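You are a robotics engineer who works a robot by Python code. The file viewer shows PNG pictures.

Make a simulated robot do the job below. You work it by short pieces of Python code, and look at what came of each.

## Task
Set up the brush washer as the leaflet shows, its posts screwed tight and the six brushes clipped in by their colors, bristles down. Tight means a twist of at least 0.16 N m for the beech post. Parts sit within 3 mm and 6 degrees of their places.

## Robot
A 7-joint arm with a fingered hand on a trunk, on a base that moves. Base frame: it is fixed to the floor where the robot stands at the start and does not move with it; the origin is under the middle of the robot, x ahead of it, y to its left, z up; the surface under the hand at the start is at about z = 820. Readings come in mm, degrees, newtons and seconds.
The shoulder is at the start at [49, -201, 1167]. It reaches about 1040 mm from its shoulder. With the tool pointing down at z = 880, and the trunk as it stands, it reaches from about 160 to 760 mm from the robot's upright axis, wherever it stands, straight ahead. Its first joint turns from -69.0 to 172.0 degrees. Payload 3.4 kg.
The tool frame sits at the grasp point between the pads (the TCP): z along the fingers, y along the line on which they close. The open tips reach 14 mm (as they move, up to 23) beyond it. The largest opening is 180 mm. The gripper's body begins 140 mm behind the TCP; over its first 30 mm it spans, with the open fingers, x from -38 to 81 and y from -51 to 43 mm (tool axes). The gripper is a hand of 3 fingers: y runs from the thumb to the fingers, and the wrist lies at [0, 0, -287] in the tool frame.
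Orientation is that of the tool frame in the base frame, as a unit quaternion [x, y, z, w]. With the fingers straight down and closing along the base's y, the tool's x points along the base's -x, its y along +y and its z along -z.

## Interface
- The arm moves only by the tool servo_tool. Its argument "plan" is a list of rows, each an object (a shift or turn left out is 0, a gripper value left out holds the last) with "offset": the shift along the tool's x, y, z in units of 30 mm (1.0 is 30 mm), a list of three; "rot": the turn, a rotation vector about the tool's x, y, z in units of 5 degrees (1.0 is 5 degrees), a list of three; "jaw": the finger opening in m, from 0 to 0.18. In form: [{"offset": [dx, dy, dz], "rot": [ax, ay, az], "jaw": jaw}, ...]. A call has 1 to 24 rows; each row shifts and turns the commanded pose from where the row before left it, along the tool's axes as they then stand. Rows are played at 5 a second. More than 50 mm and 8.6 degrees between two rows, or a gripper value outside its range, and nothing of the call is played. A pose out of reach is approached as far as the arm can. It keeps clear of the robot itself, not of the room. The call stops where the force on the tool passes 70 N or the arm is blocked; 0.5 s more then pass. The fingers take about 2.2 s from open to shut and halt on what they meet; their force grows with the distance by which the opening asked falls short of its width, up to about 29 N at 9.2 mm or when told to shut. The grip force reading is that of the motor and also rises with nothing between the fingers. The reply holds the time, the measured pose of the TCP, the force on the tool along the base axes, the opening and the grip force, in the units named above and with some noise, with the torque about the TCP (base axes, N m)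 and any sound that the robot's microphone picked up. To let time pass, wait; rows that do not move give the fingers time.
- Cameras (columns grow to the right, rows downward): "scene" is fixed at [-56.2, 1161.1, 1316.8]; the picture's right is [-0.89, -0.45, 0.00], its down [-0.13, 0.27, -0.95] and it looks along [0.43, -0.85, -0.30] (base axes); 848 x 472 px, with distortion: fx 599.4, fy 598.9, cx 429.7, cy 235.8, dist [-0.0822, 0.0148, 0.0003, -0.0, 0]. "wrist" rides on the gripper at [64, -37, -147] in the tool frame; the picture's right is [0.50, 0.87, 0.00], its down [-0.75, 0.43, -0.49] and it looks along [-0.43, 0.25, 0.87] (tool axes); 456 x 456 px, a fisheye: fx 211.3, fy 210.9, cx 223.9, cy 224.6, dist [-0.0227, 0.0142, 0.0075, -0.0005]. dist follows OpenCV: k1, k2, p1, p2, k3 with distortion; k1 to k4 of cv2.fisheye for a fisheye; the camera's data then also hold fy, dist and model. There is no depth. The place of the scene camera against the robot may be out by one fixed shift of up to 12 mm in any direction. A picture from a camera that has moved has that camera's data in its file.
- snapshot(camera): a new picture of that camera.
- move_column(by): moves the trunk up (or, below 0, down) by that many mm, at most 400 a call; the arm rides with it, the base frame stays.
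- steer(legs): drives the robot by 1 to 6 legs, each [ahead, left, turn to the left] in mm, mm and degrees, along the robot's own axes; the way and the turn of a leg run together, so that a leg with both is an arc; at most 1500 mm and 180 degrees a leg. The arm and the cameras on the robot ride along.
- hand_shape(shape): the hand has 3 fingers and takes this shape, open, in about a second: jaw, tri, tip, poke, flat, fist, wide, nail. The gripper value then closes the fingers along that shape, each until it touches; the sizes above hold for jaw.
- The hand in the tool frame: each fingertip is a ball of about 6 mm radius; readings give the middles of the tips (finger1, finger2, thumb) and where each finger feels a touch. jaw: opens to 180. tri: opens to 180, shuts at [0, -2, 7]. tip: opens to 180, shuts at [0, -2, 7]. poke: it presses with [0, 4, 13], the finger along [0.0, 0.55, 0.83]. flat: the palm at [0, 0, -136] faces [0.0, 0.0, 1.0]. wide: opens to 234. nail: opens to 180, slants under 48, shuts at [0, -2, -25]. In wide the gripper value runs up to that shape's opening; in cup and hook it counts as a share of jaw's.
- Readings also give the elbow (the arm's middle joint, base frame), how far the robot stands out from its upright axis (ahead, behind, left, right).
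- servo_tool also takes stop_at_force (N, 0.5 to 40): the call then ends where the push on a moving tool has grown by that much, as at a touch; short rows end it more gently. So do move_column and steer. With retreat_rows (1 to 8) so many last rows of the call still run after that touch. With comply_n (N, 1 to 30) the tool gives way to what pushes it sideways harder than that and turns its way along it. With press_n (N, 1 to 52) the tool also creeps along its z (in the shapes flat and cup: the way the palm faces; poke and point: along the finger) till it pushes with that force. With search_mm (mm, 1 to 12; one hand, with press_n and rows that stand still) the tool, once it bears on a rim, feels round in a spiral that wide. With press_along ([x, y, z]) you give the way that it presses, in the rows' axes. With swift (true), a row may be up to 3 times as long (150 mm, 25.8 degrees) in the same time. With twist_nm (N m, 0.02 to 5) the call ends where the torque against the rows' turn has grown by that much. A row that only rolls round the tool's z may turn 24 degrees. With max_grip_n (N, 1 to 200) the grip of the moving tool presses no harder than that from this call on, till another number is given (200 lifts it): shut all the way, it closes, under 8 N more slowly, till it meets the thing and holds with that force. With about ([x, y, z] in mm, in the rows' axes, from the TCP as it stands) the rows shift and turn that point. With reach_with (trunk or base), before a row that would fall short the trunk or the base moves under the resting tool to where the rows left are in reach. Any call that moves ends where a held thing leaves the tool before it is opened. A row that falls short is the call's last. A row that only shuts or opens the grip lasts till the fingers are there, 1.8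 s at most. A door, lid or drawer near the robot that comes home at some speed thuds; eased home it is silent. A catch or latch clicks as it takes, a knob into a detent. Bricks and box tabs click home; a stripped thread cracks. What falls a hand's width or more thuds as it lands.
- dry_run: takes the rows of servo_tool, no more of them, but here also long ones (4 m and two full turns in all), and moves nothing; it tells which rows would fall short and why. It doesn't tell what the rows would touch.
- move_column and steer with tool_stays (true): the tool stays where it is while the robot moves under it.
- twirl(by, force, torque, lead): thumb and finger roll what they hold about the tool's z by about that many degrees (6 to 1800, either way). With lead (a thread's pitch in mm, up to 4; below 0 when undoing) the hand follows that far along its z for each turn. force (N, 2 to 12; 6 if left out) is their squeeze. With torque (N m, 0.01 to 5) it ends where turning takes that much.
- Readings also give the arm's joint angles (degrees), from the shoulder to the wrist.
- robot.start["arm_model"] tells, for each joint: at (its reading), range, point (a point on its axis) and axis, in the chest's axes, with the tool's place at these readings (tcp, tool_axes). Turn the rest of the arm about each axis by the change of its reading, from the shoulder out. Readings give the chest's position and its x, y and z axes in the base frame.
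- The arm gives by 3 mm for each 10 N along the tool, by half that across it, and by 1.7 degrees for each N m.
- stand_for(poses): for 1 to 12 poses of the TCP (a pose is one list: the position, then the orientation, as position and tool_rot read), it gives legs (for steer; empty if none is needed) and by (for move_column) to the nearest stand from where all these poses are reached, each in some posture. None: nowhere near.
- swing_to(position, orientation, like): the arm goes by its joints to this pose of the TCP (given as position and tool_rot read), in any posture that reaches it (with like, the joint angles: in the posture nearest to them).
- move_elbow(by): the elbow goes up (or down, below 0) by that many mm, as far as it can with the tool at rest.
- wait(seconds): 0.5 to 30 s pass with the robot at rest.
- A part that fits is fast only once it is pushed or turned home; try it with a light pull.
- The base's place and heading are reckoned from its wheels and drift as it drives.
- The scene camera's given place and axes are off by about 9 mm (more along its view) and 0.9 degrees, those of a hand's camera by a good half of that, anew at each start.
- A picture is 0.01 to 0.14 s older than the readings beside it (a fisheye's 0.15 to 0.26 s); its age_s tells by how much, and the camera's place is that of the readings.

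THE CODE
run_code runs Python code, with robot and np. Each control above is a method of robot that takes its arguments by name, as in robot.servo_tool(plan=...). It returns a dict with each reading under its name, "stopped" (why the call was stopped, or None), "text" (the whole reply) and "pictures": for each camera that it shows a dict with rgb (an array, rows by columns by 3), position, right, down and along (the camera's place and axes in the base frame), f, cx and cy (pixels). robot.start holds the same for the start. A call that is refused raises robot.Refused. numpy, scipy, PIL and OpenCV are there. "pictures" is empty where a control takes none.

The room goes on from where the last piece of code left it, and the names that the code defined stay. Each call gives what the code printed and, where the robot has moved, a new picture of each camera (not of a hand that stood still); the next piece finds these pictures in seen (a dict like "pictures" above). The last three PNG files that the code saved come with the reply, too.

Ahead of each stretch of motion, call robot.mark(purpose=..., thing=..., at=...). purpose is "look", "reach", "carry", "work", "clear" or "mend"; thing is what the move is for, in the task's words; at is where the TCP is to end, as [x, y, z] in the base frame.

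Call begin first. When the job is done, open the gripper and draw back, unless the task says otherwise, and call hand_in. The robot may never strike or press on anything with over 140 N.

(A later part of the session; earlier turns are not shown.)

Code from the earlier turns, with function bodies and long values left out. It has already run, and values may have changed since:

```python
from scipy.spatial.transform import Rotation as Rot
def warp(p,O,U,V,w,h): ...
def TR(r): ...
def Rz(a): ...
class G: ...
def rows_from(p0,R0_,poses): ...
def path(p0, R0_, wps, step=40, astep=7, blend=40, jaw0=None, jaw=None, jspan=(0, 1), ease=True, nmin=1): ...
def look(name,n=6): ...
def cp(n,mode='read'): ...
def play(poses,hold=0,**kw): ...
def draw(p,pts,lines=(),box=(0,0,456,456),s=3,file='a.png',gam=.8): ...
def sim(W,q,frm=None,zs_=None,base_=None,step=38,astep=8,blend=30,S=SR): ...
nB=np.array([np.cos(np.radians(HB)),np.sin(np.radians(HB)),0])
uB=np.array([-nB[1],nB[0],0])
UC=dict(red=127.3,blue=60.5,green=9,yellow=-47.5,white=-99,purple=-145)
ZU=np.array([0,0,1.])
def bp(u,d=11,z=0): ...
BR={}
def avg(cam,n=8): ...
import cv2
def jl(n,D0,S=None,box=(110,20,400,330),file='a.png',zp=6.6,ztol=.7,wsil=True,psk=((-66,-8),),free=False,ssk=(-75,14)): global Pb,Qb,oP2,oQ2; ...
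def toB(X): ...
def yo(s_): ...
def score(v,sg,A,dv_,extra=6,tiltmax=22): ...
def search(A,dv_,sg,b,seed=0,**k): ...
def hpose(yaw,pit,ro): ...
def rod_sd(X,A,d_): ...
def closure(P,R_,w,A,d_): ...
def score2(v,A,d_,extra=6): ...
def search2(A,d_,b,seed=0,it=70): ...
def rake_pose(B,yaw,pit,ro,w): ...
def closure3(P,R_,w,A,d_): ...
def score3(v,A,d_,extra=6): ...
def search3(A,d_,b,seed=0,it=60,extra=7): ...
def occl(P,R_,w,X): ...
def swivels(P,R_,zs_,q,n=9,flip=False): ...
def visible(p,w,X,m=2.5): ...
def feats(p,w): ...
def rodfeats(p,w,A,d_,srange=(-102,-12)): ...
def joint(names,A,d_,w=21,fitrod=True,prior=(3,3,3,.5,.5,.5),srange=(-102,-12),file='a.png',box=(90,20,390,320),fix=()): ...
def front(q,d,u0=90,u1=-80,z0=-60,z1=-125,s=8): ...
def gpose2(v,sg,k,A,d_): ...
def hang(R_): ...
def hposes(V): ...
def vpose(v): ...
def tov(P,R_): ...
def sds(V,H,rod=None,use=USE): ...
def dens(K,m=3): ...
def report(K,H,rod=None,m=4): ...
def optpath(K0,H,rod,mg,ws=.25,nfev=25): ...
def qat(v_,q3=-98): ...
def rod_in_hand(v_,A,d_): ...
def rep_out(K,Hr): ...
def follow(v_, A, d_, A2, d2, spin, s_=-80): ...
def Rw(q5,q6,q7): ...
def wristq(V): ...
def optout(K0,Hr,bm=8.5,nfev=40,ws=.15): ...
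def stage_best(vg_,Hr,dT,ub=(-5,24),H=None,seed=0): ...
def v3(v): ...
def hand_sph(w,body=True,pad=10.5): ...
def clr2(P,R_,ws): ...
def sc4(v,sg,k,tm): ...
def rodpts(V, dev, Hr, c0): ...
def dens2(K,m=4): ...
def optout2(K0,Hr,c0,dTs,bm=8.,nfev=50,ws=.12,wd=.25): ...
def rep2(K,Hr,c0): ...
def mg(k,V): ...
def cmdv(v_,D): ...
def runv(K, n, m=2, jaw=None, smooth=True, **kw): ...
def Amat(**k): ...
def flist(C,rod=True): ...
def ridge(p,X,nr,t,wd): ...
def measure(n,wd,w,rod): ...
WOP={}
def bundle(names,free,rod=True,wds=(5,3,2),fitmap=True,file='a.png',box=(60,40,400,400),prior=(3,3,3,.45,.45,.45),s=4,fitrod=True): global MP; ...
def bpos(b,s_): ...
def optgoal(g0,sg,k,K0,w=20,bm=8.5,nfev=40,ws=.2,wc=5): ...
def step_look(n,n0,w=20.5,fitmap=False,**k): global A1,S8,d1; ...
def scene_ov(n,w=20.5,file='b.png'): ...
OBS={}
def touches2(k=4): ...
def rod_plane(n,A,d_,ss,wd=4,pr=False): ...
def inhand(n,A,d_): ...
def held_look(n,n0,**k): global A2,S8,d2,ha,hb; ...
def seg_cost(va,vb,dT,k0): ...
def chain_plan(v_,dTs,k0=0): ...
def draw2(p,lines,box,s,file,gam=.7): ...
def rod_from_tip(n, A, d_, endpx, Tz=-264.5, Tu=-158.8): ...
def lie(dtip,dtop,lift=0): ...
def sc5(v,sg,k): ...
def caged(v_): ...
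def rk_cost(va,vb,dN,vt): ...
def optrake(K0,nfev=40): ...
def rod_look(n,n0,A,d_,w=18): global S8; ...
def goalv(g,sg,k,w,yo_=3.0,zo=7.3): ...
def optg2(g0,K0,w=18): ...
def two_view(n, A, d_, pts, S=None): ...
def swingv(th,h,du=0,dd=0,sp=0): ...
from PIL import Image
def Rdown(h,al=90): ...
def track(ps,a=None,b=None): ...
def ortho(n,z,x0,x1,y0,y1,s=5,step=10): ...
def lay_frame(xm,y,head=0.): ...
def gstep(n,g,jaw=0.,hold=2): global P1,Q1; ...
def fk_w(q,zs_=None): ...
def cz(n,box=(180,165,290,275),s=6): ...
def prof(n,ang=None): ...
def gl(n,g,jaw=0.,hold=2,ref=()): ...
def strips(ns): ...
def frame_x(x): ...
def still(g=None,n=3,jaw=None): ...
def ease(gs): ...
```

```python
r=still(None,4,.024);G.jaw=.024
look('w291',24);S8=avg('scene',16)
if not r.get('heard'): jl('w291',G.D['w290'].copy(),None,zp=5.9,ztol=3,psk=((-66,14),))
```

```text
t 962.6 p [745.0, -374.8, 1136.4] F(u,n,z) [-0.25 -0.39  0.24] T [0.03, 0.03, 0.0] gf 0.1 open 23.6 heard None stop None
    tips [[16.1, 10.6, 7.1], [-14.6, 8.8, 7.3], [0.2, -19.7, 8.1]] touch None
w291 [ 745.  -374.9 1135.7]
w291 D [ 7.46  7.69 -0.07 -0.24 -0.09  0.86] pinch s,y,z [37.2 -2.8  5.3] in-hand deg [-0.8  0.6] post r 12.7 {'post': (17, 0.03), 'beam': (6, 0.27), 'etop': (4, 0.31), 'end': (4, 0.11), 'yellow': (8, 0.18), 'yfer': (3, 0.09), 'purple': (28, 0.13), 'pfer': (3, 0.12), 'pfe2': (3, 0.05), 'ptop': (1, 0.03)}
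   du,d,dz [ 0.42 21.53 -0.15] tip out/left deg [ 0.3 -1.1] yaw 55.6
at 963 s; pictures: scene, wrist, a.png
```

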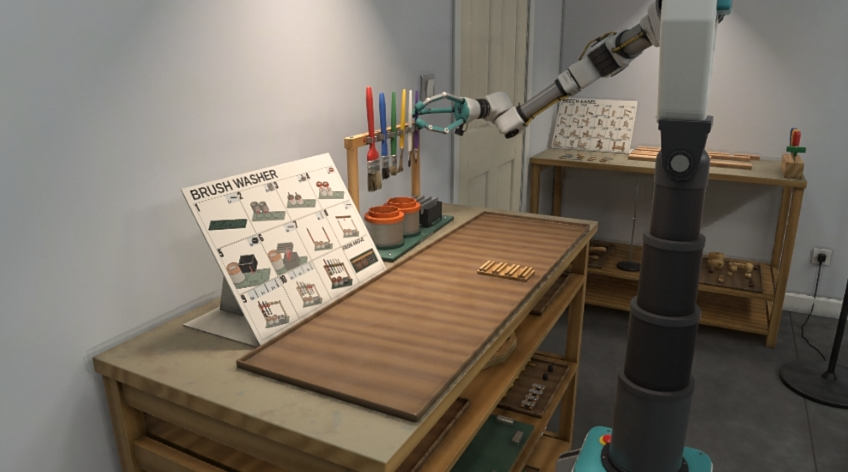

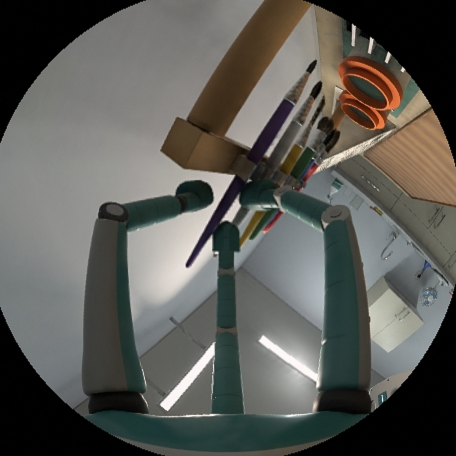

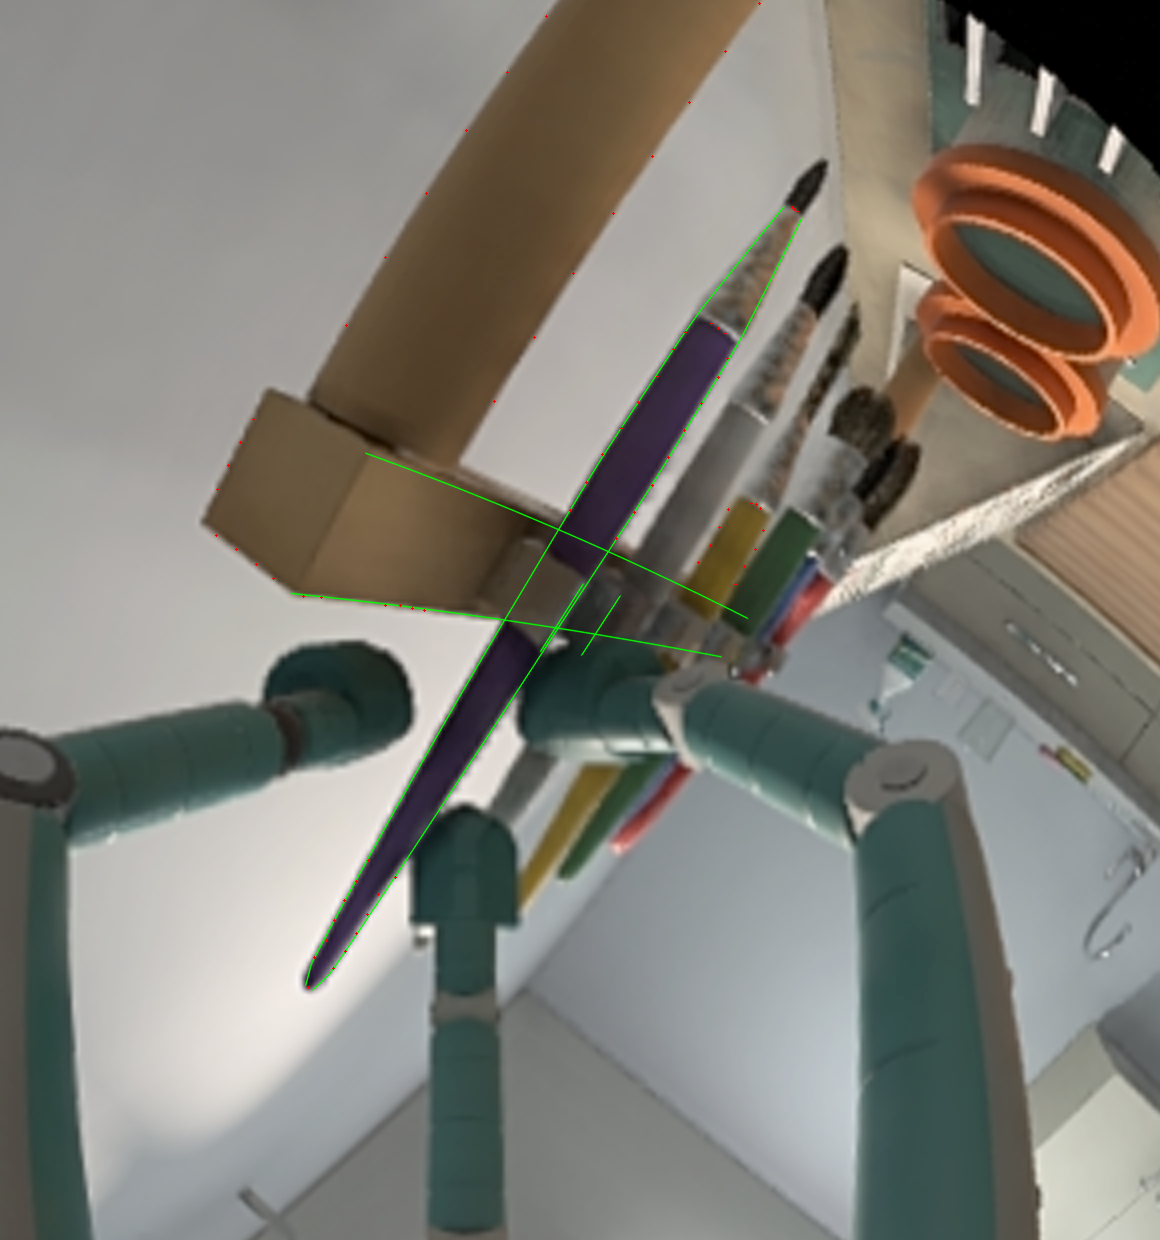

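```python
G.cmd=TR(G.last);t0,R0c=G.cmd
off_=[(-2,.4,0,.026),(-4,.9,-1,.030),(-5.5,1.2,-4,.032),(-6.5,1.2,-9,.033),(-7,1.2,-16,.034),(-7,1.2,-25,.036),(-7,1.2,-36,.04),(-7,1.2,-45,.045)]
ps=[(t0+R0c@np.array(o[:3]),R0c,o[3]) for o in off_]
for P,R_,j in ps: print(toB(P+G.D['w291'][:3]).round(1),{k:round(v,1) for k,v in sorted(clr2(P+G.D['w291'][:3],R_,(j*1000,)).items(),key=lambda t:t[1])[:2]})
robot.mark(purpose='clear',thing='purple brush',at=ps[-1][0].round().tolist())
r=play(ps,stop_at_force=2)
look('w292',24);S8=avg('scene',16)
draw(cp('w292'),[],[],box=(110,20,400,330),s=4,file='a.png',gam=.7)
```

```text
[-146.4   27.4   39.5] {'white': 17.6, 'yellow': 68.9}
[-146.9   28.3   41.6] {'white': 18.0, 'yellow': 69.0}
[-149.2   30.2   43.1] {'white': 20.7, 'yellow': 71.0}
[-153.3   33.1   44.3] {'white': 25.4, 'yellow': 75.2}
[-159.    37.1   45. ] {'white': 32.2, 'yellow': 81.1}
[-166.3   42.3   45.2] {'white': 41.1, 'yellow': 88.9}
[-175.3   48.7   45.5] {'white': 52.0, 'yellow': 98.6}
[-182.6   53.9   45.7] {'white': 60.9, 'yellow': 106.7}
t 965.3 p [ 721.6 -414.9 1144.5] z [ 0.52  0.85 -0.03] y [-0.85  0.52  0.01] F [-0.8, -0.4, -0.2] T [0.0, 0.0, -0.02] open 44.6 gf 0.1 stop None
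   q [66.8, 58.5, -104.6, 61.6, 25.9, 62.2, -40.2] tips [[25.3, 14.3, 6.0], [-25.3, 13.9, 7.2], [-0.1, -28.4, 6.7]] {}
   err [ 0.8 -2.4 -0.1] [0. 0. 0.]
w292 [ 720.9 -414.3 1143. ]
at 965 s; pictures: scene, wrist, a.png
```

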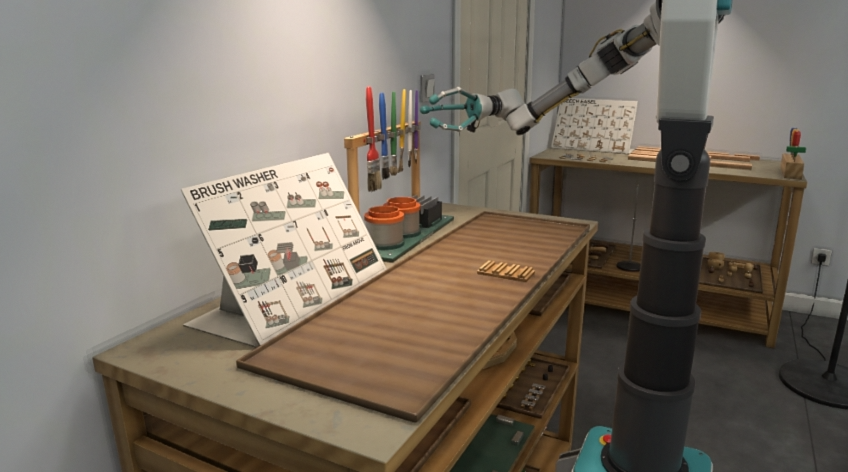

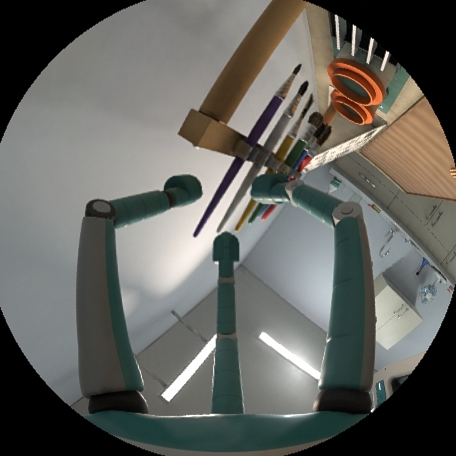

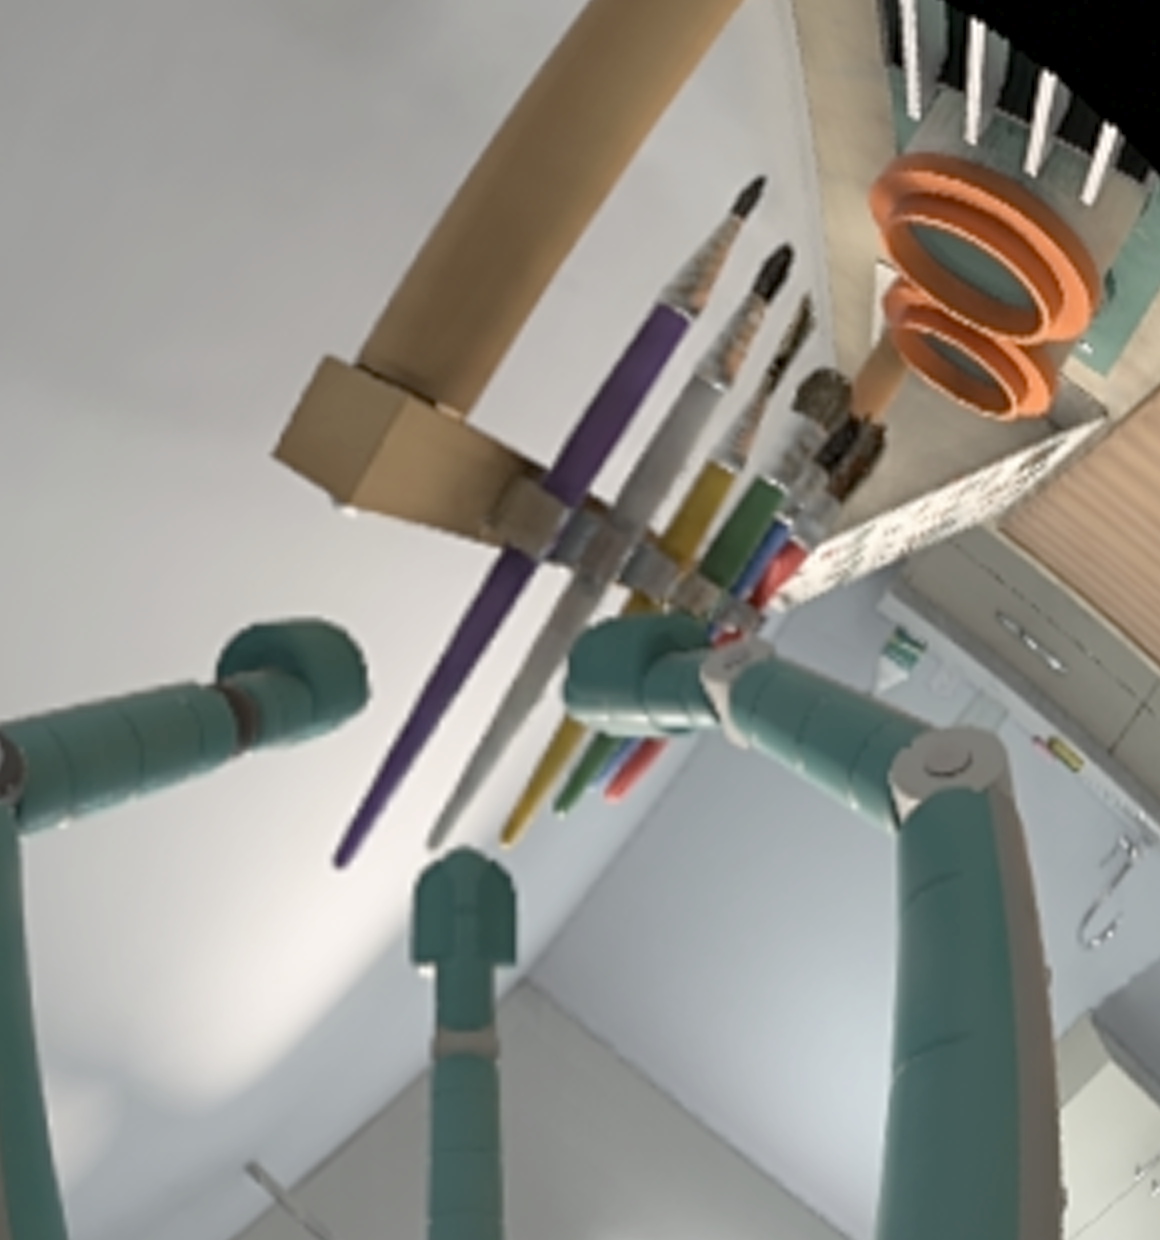

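```python
W=[(np.array([670,-400,1130.]),Rz(-12)@G.cmd[1]@Rot.from_rotvec([0,np.radians(8),0]).as_matrix()),(np.array([620,-300,1050.]),Rdown(4,36))]
print(W[0][1][:,2])
ps=path(*G.cmd,W,step=34,astep=6.5,blend=30,jaw0=.045,jaw=.14,jspan=(.25,1))
for P,R_,j in ps: print(toB(P+[7,8,0]).round(),round(j*1000),{k:round(v) for k,v in sorted(clr2(P+[7,8,0],R_,(j*1000,)).items(),key=lambda t:t[1])[:2]})
_,qs,me=sim(W,np.array(G.last['joint angles']));print(qs[::2].round(),me)
print(robot.dry_run(plan=rows_from(*G.cmd,ps))['text'][:200])
```

```text
[ 0.67  0.72 -0.16]
[-179.   66.   42.] 45 {'white': 63, 'yellow': 105}
[-172.   87.   36.] 45 {'white': 70, 'yellow': 104}
[-163.  102.   29.] 45 {'white': 76, 'yellow': 103}
[-151.  110.   20.] 56 {'white': 76, 'yellow': 96}
[-139.  115.   10.] 67 {'white': 75, 'yellow': 87}
[-126.  120.    1.] 79 {'white': 76, 'yellow': 79}
[-114.  126.   -9.] 91 {'yellow': 73, 'white': 76}
[-102.  131.  -19.] 103 {'yellow': 68, 'white': 79}
[-89. 136. -28.] 115 {'yellow': 65, 'white': 82}
[-77. 141. -38.] 127 {'yellow': 62, 'green': 77}
[-67. 145. -45.] 136 {'yellow': 61, 'green': 70}
[-63. 147. -49.] 140 {'yellow': 61, 'green': 67}
[[  67.   58. -105.   62.   26.   62.  -40.]
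 [  64.   71. -100.   89.   30.   38.  -49.]
 [  32.   75.  -59.  113.   69.    2.  -90.]
 [   1.   49.  -18.  122.   29.  -34.  -68.]
 [   3.   34.  -23.  126.    8.  -58.  -58.]
 [   6.   27.  -27.  126.   -1.  -70.  -54.]] 2.049042428845798
every row is in reach
fingertips at the last pose, as now bent (base frame): [[611.0, -288.0, 1025.0], [640.0, -286.0, 1066.0], [629.0, -330.0, 1046.0]]
at 965 s; pictures: scene, wrist
```

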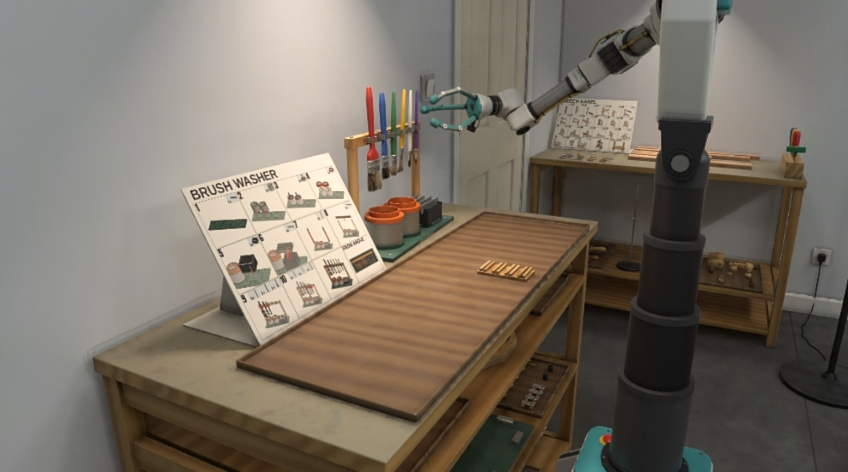

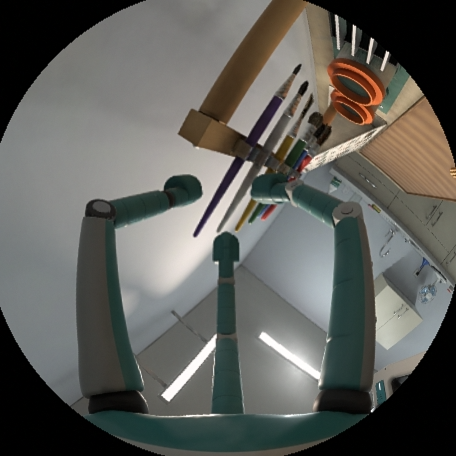

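```python
W=[(np.array([600,-400,1085.]),Rdown(36,24))]
ps=path(*G.cmd,W,step=30,astep=6,blend=30,jaw0=.045,jaw=.14,jspan=(.3,1))
cl=[min(clr2(P+[7,8,0],R_,(j*1000,)).values()) for P,R_,j in ps];print(np.round(cl),[toB(P+[7,8,0]).round().tolist() for P,_,_ in ps])
_,qs,me=sim(W,np.array(G.last['joint angles']));print(qs.round(),me)
txt=robot.dry_run(plan=rows_from(*G.cmd,ps))['text'];print(txt[:60])
if 'every row is in reach' in txt and min(cl)>50 and qs[:,5].min()>10:
    robot.mark(purpose='clear',thing='brush washer',at=[600,-400,1085])
    r=play(ps,hold=2)
    look('w293',32);S8=avg('scene',24)
    a=G.pics['w293']['rgb'];Image.fromarray(a).rotate(150+0,Image.BICUBIC).resize((1596,1596),Image.LANCZOS).save('a.png')
```

```text
[ 64.  73.  86. 100. 115. 126. 131.] [[-180.0, 66.0, 40.0], [-176.0, 87.0, 29.0], [-173.0, 108.0, 19.0], [-169.0, 129.0, 8.0], [-165.0, 151.0, -2.0], [-162.0, 167.0, -10.0], [-161.0, 174.0, -14.0]]
[[  67.   58. -105.   62.   26.   62.  -40.]
 [  66.   63. -104.   70.   26.   55.  -42.]
 [  65.   70. -102.   84.   27.   41.  -45.]
 [  63.   76. -100.   97.   29.   29.  -49.]
 [  58.   81.  -94.  108.   39.   16.  -60.]
 [  41.   83.  -74.  117.   64.    4.  -84.]
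 [  14.   82.  -45.  119.   61.   -2.  -83.]] 8.04884795810228
every row is in reach
fingertips at the last pose, as now be
at 965 s; pictures: scene, wrist
```

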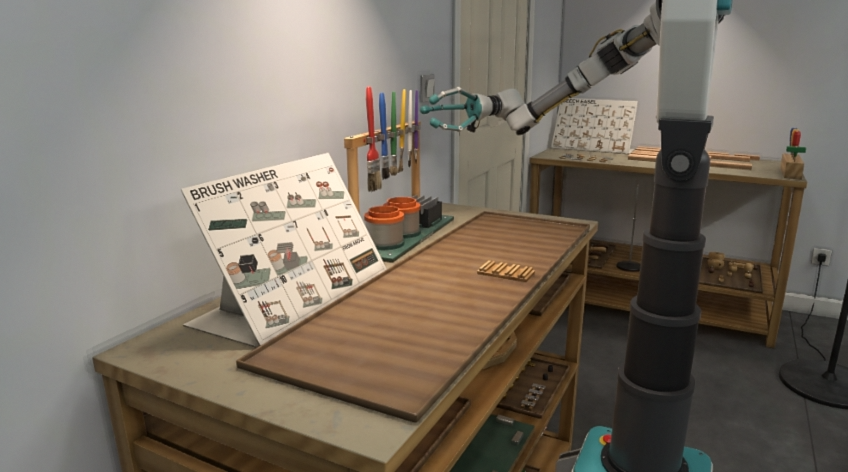

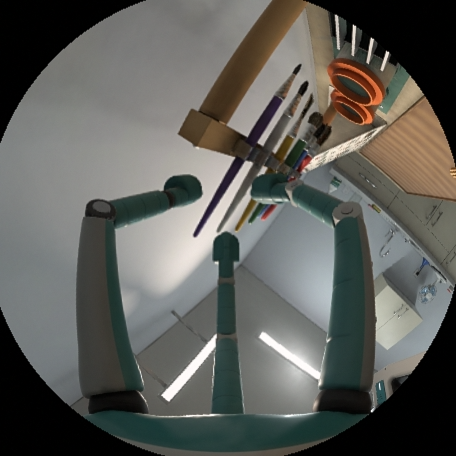

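```python
W=[(np.array([605,-395,1055.]),Rdown(44,11))]
ps=path(*G.cmd,W,step=30,astep=6,blend=30,jaw0=.045,jaw=.14,jspan=(.3,1))
cl=[min(clr2(P+[7,8,0],R_,(j*1000,)).values()) for P,R_,j in ps];print(np.round(cl),[toB(P+[7,8,0]).round().tolist() for P,_,_ in ps])
_,qs,me=sim(W,np.array(G.last['joint angles']));print(qs.round(),me)
txt=robot.dry_run(plan=rows_from(*G.cmd,ps))['text'];print(txt[:60])
if 'every row is in reach' in txt and min(cl)>50 and qs[:,5].min()>10:
    robot.mark(purpose='clear',thing='brush washer',at=[605,-395,1055])
    r=play(ps,hold=2)
    look('w293',32);S8=avg('scene',24)
    a=G.pics['w293']['rgb'];Image.fromarray(a).resize((1596,1596),Image.LANCZOS).rotate(210,Image.BICUBIC).save('a.png')
```

```text
[ 64.  74.  88. 100. 112. 123. 128.] [[-180.0, 65.0, 37.0], [-175.0, 86.0, 21.0], [-171.0, 106.0, 5.0], [-166.0, 126.0, -11.0], [-161.0, 146.0, -26.0], [-158.0, 162.0, -38.0], [-156.0, 169.0, -44.0]]
[[  67.   58. -105.   62.   26.   62.  -40.]
 [  65.   61. -104.   67.   27.   58.  -43.]
 [  62.   66. -102.   78.   29.   50.  -48.]
 [  58.   70. -100.   87.   33.   42.  -55.]
 [  54.   74.  -97.   95.   39.   36.  -63.]
 [  50.   76.  -94.  101.   45.   32.  -72.]
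 [  48.   77.  -93.  104.   49.   30.  -76.]] 0.2853176747492118
every row is in reach
fingertips at the last pose, as now be
t 968.2 p [ 606.  -397.4 1055. ] z [ 0.7   0.69 -0.19] y [-0.7   0.72  0.  ] F [0.7, 0.3, 0.2] T [0.0, 0.0, -0.01] open 141.3 gf 0.0 stop None
   q [49.8, 77.8, -94.7, 104.1, 48.0, 29.5, -75.4] tips [[66.0, 38.4, 8.0], [-66.6, 37.9, 9.0], [0.2, -75.8, 7.5]] {'mean force': [0.02, -0.04, -0.02]}
   err [ 1.  -2.4  0. ] [0.   0.21 0.22]
w293 [ 606.6 -397.4 1053.6]
at 968 s; pictures: scene, wrist, a.png
```

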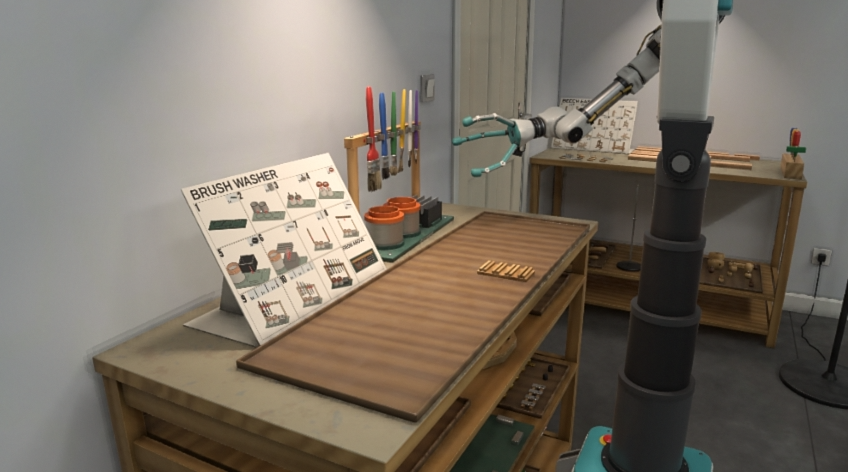

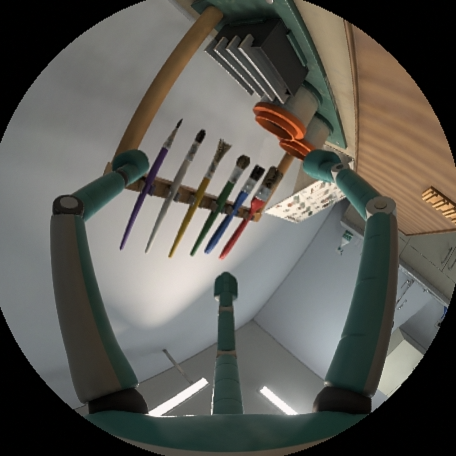

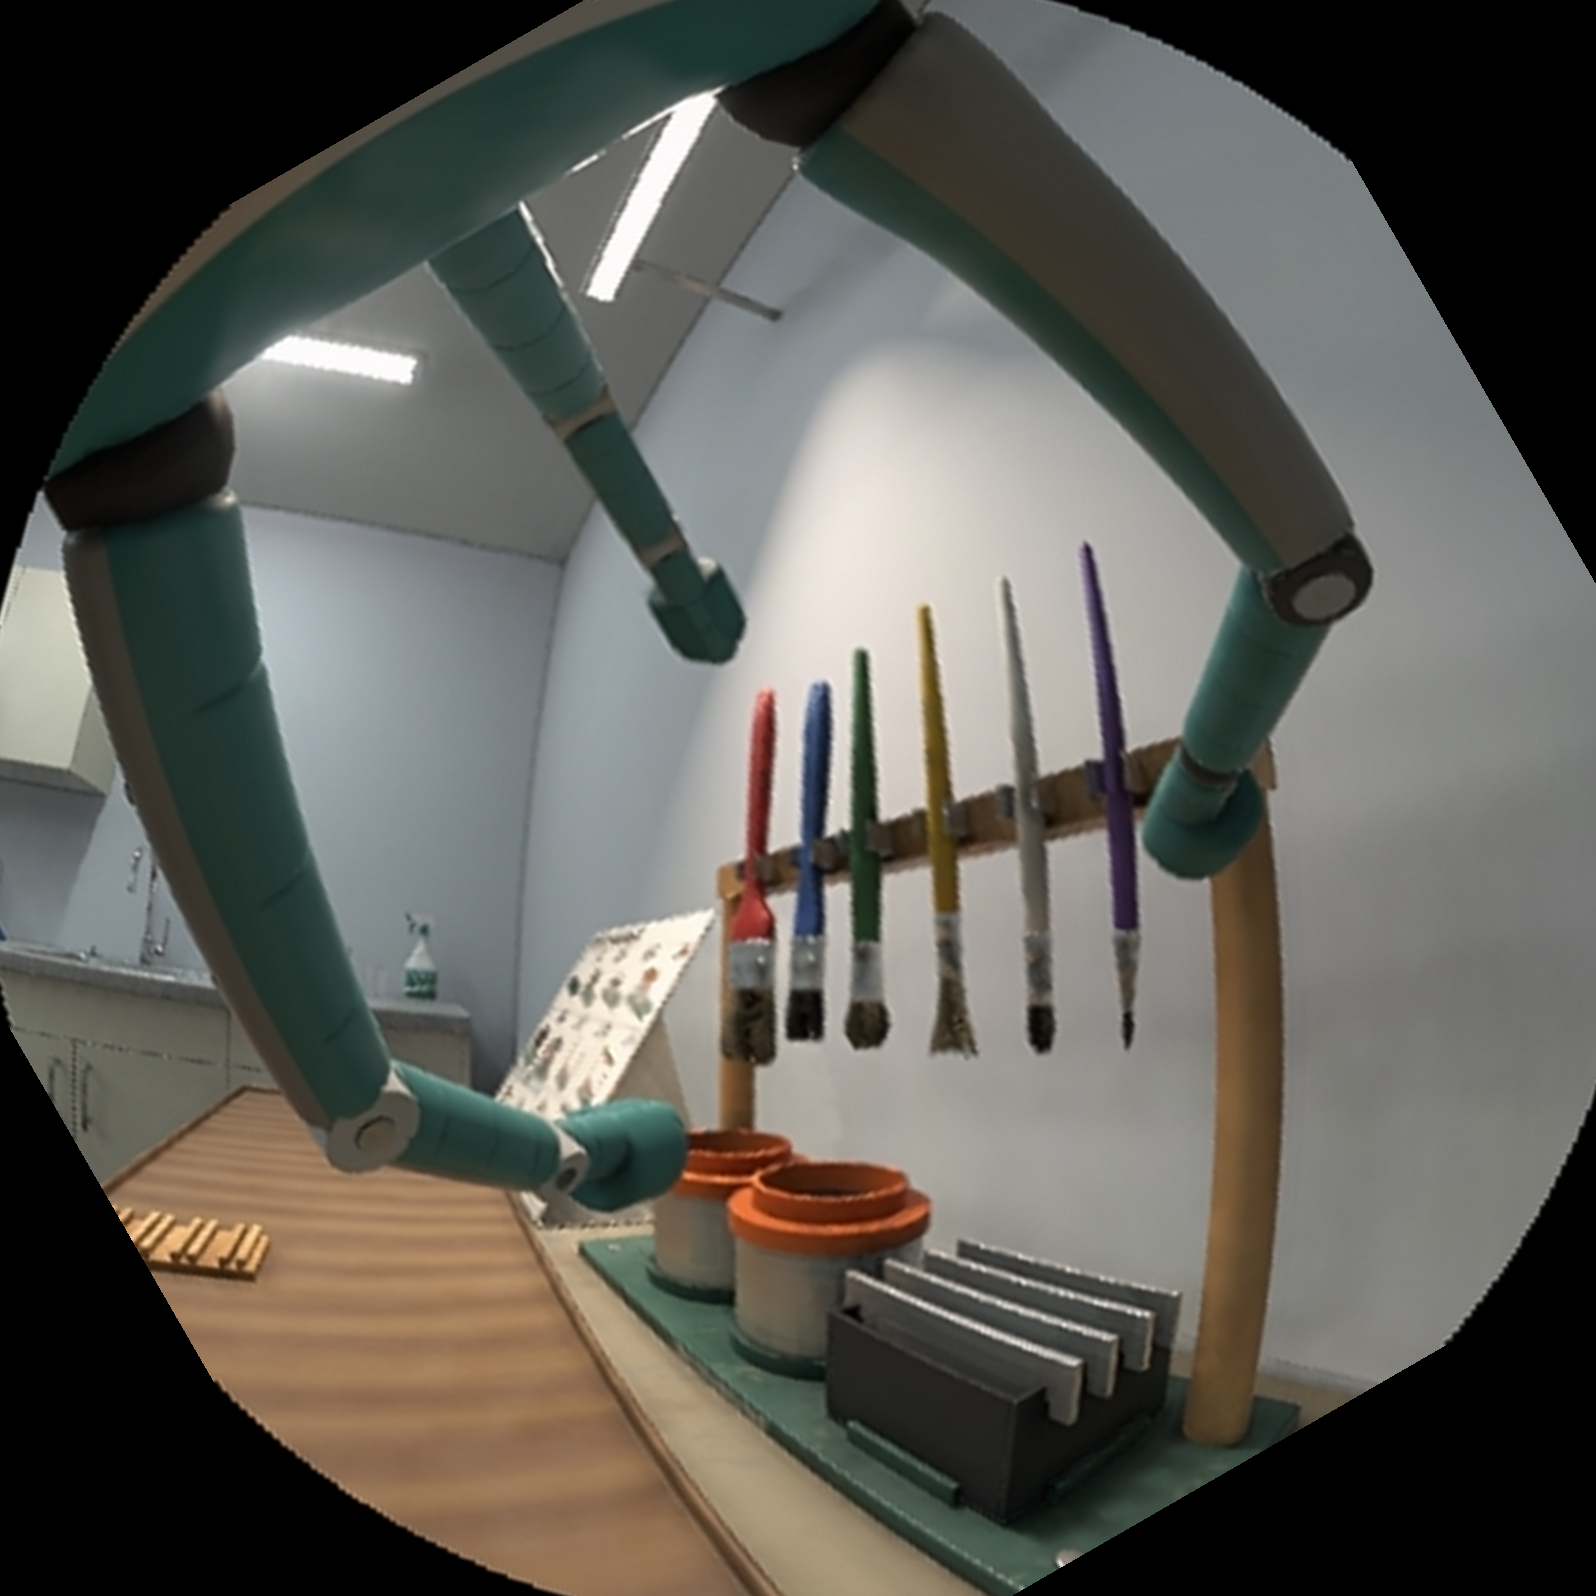

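```python
WOP['w293']=140;G.D['w293']=G.D['w291'].copy()
try:
    OBS.pop('w293',None);bundle(['w293'],['w293'],rod=False,wds=(3,2),fitmap=False,fitrod=False,file=None)
except Exception as e: print('bundle',e)
p=cp('w293')
def plane(p,O,ex,ey,w,h,s): return np.clip(warp(p,O,ex/s,ey/s,int(w*s),int(h*s)),0,255).astype(np.uint8).copy()
s=3.5;im=plane(p,bp(190,22,150),-uB,-ZU,400,300,s);im=(np.clip(im/255*1.2,0,1)**.8*255).astype(np.uint8);ov=im.copy()
for k,u in UC.items(): cv2.line(ov,(int((190-u)*s),0),(int((190-u)*s),im.shape[0]),(0,255,255),1)
for z in(-107,0,107): cv2.line(ov,(0,int((150-z)*s)),(im.shape[1],int((150-z)*s)),(0,255,255),1)
Image.fromarray(cv2.addWeighted(im,.55,ov,.45,0)).save('a.png')
L=[np.linspace(bp(-167,d,-201.5),bp(-49,d,-201.5),20) for d in(11.5,33.5,55.5,77.5)]
L+=[np.array([bp(-108+a,43.5+b,-211.8) for a,b in((-50,-50),(50,-50),(50,50),(-50,50),(-50,-50))])]
L+=[np.array([bp(8+39.7*np.cos(t),42.3+39.7*np.sin(t),-175.7) for t in np.linspace(0,2*np.pi,60)])]
draw(p,[],L,box=(190,0,360,170),s=7,file='b.png',gam=.7)
a=S8['rgb'][70:275,320:480];Image.fromarray(np.clip(a,0,255).astype(np.uint8)).resize((160*6,205*6),Image.LANCZOS).save('c.png')
```

```text
bundle unsupported operand type(s) for /: 'float' and 'dict'
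at 968 s; pictures: a.png, b.png, c.png
```

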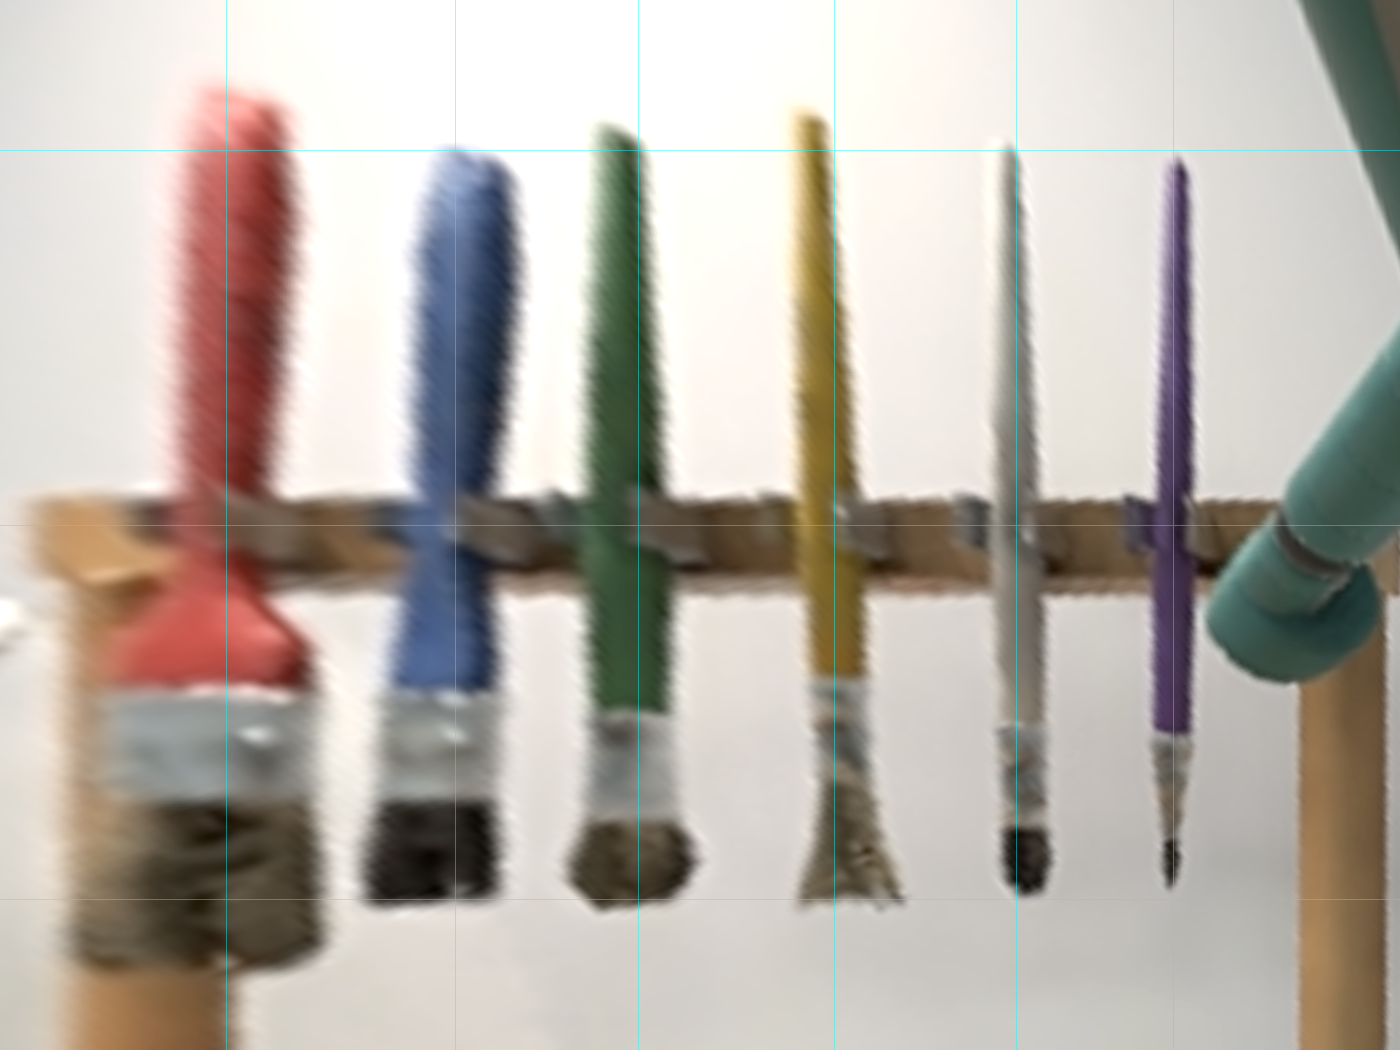

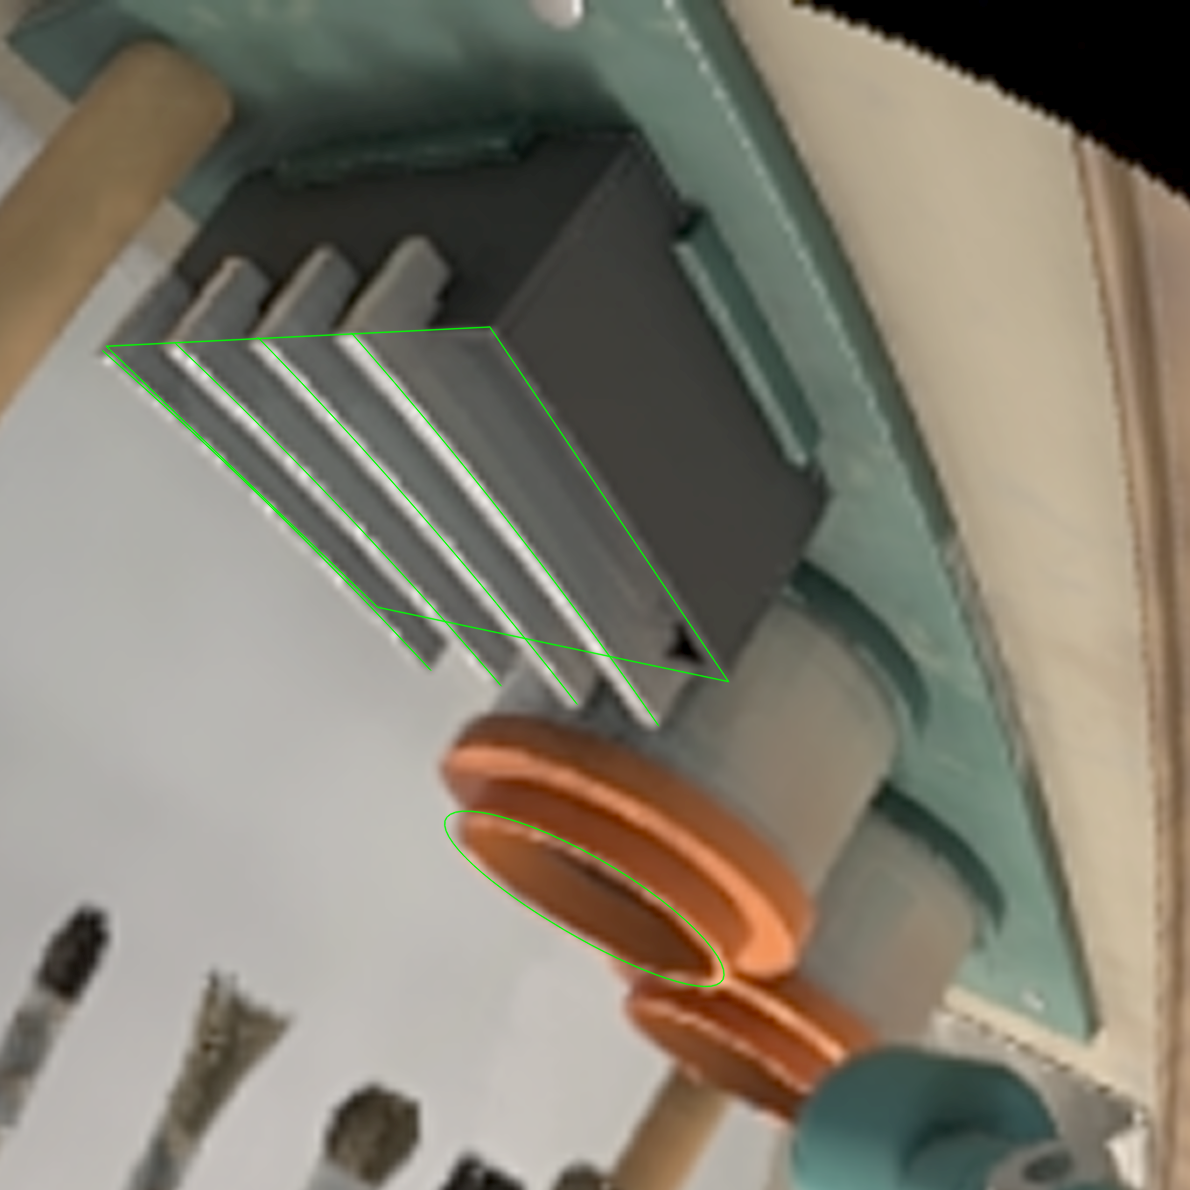

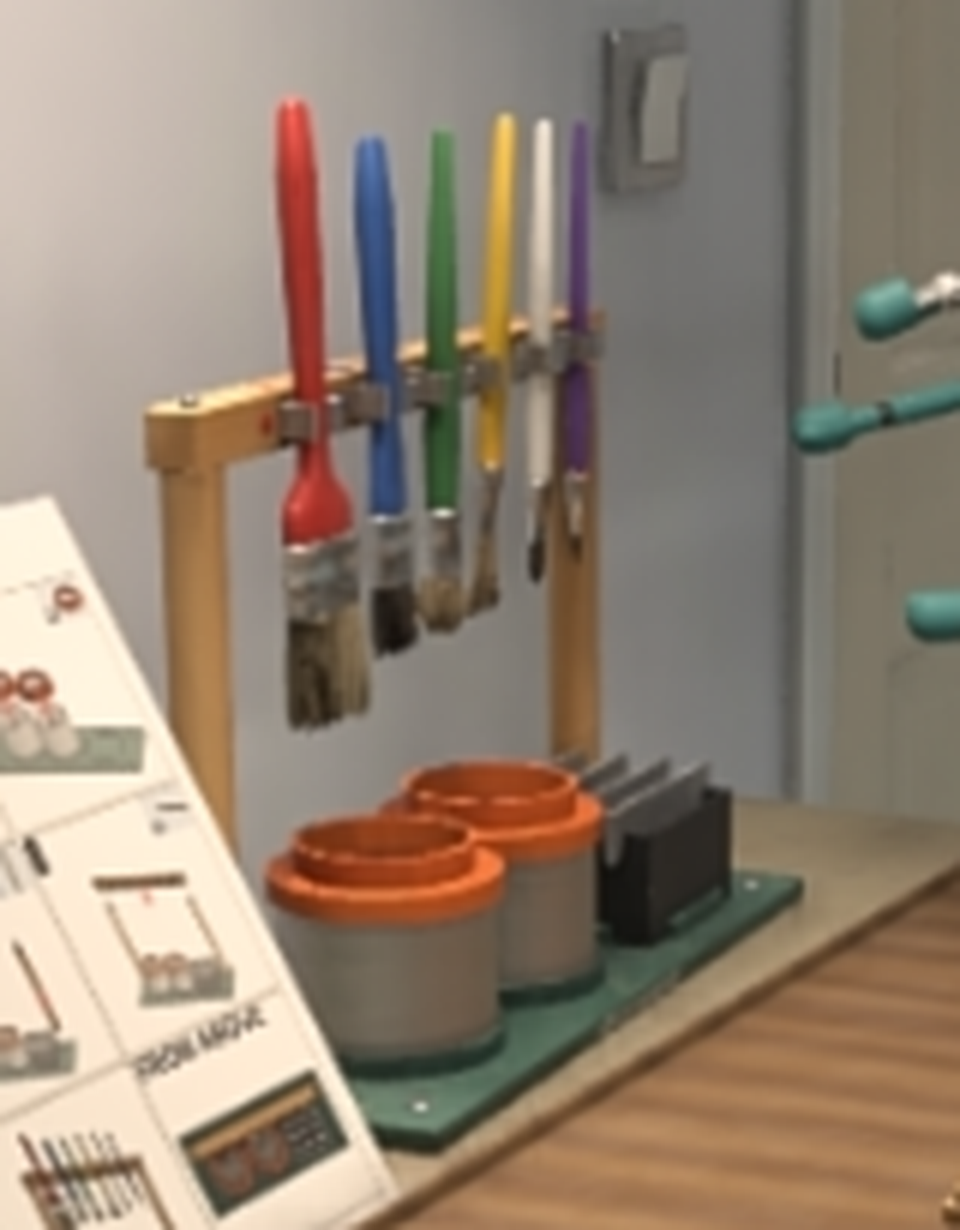

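```python
for k in ('HB_','MP'):
    v=globals().get(k);print(k,type(v),str(v)[:900])
print({k:(v['L'],v.get('fer')) for k,v in BR.items()})
ims=[]
for n in('w271','w270','w248','w293'):
    p=cp(n);s=3.5;im=plane(p,bp(170,23,150),-uB,-ZU,350,300,s);im=(np.clip(im/255*1.2,0,1)**.8*255).astype(np.uint8);ov=im.copy()
    for k,u in UC.items(): cv2.line(ov,(int((170-u)*s),0),(int((170-u)*s),im.shape[0]),(0,255,255),1)
    for z in(-110,-50,0,50,110): cv2.line(ov,(0,int((150-z)*s)),(im.shape[1],int((150-z)*s)),(0,255,255),1)
    ims.append(cv2.addWeighted(im,.6,ov,.4,0));print(n,toB(p['position']).round())
Image.fromarray(ims[0]).save('a.png');Image.fromarray(ims[1]).save('b.png');Image.fromarray(ims[2]).save('c.png')
```

```text
HB_ <class 'dict'> {'yellow': (array([-48.41,  23.8 ,   1.15]), array([ 0.  , -0.06, -1.  ])), 'green': (array([ 7.82, 25.76, -3.11]), array([-0.01,  0.01, -1.  ])), 'white': (array([-100.21,   22.26,   -0.67]), array([-0.01, -0.03, -1.  ])), 'blue': (array([60.21, 22.58,  1.76]), array([ 0.01,  0.04, -1.  ]))}
MP <class 'numpy.ndarray'> [ 1.45  1.04 -0.35  0.71  0.79 -2.84 -1.24  0.3  -2.22 -1.41  2.12  0.    1.33  1.54  0.99  0.22 -0.23  0.71 -2.12  1.2  -0.1  -1.27  1.06 -4.13  1.02  0.
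  0.    0.   -0.    0.   -0.    0.    0.    0.   -0.    0.85 -2.41 -0.4   0.5  -1.25  0.77]
{'red': (260, (49.3, 79.5)), 'blue': (221, (49.7, 79.5)), 'green': (222, (51.1, 81.3)), 'yellow': (226, (44.6, 74.5)), 'white': (217, (56.3, 86)), 'purple': (214, (59.1, 88.4))}
w271 [-179.  288.  -54.]
w270 [-175.  219.  -54.]
w248 [-230.  181.  -29.]
w293 [-290.  260.  -78.]
at 968 s; pictures: a.png, b.png, c.png
```

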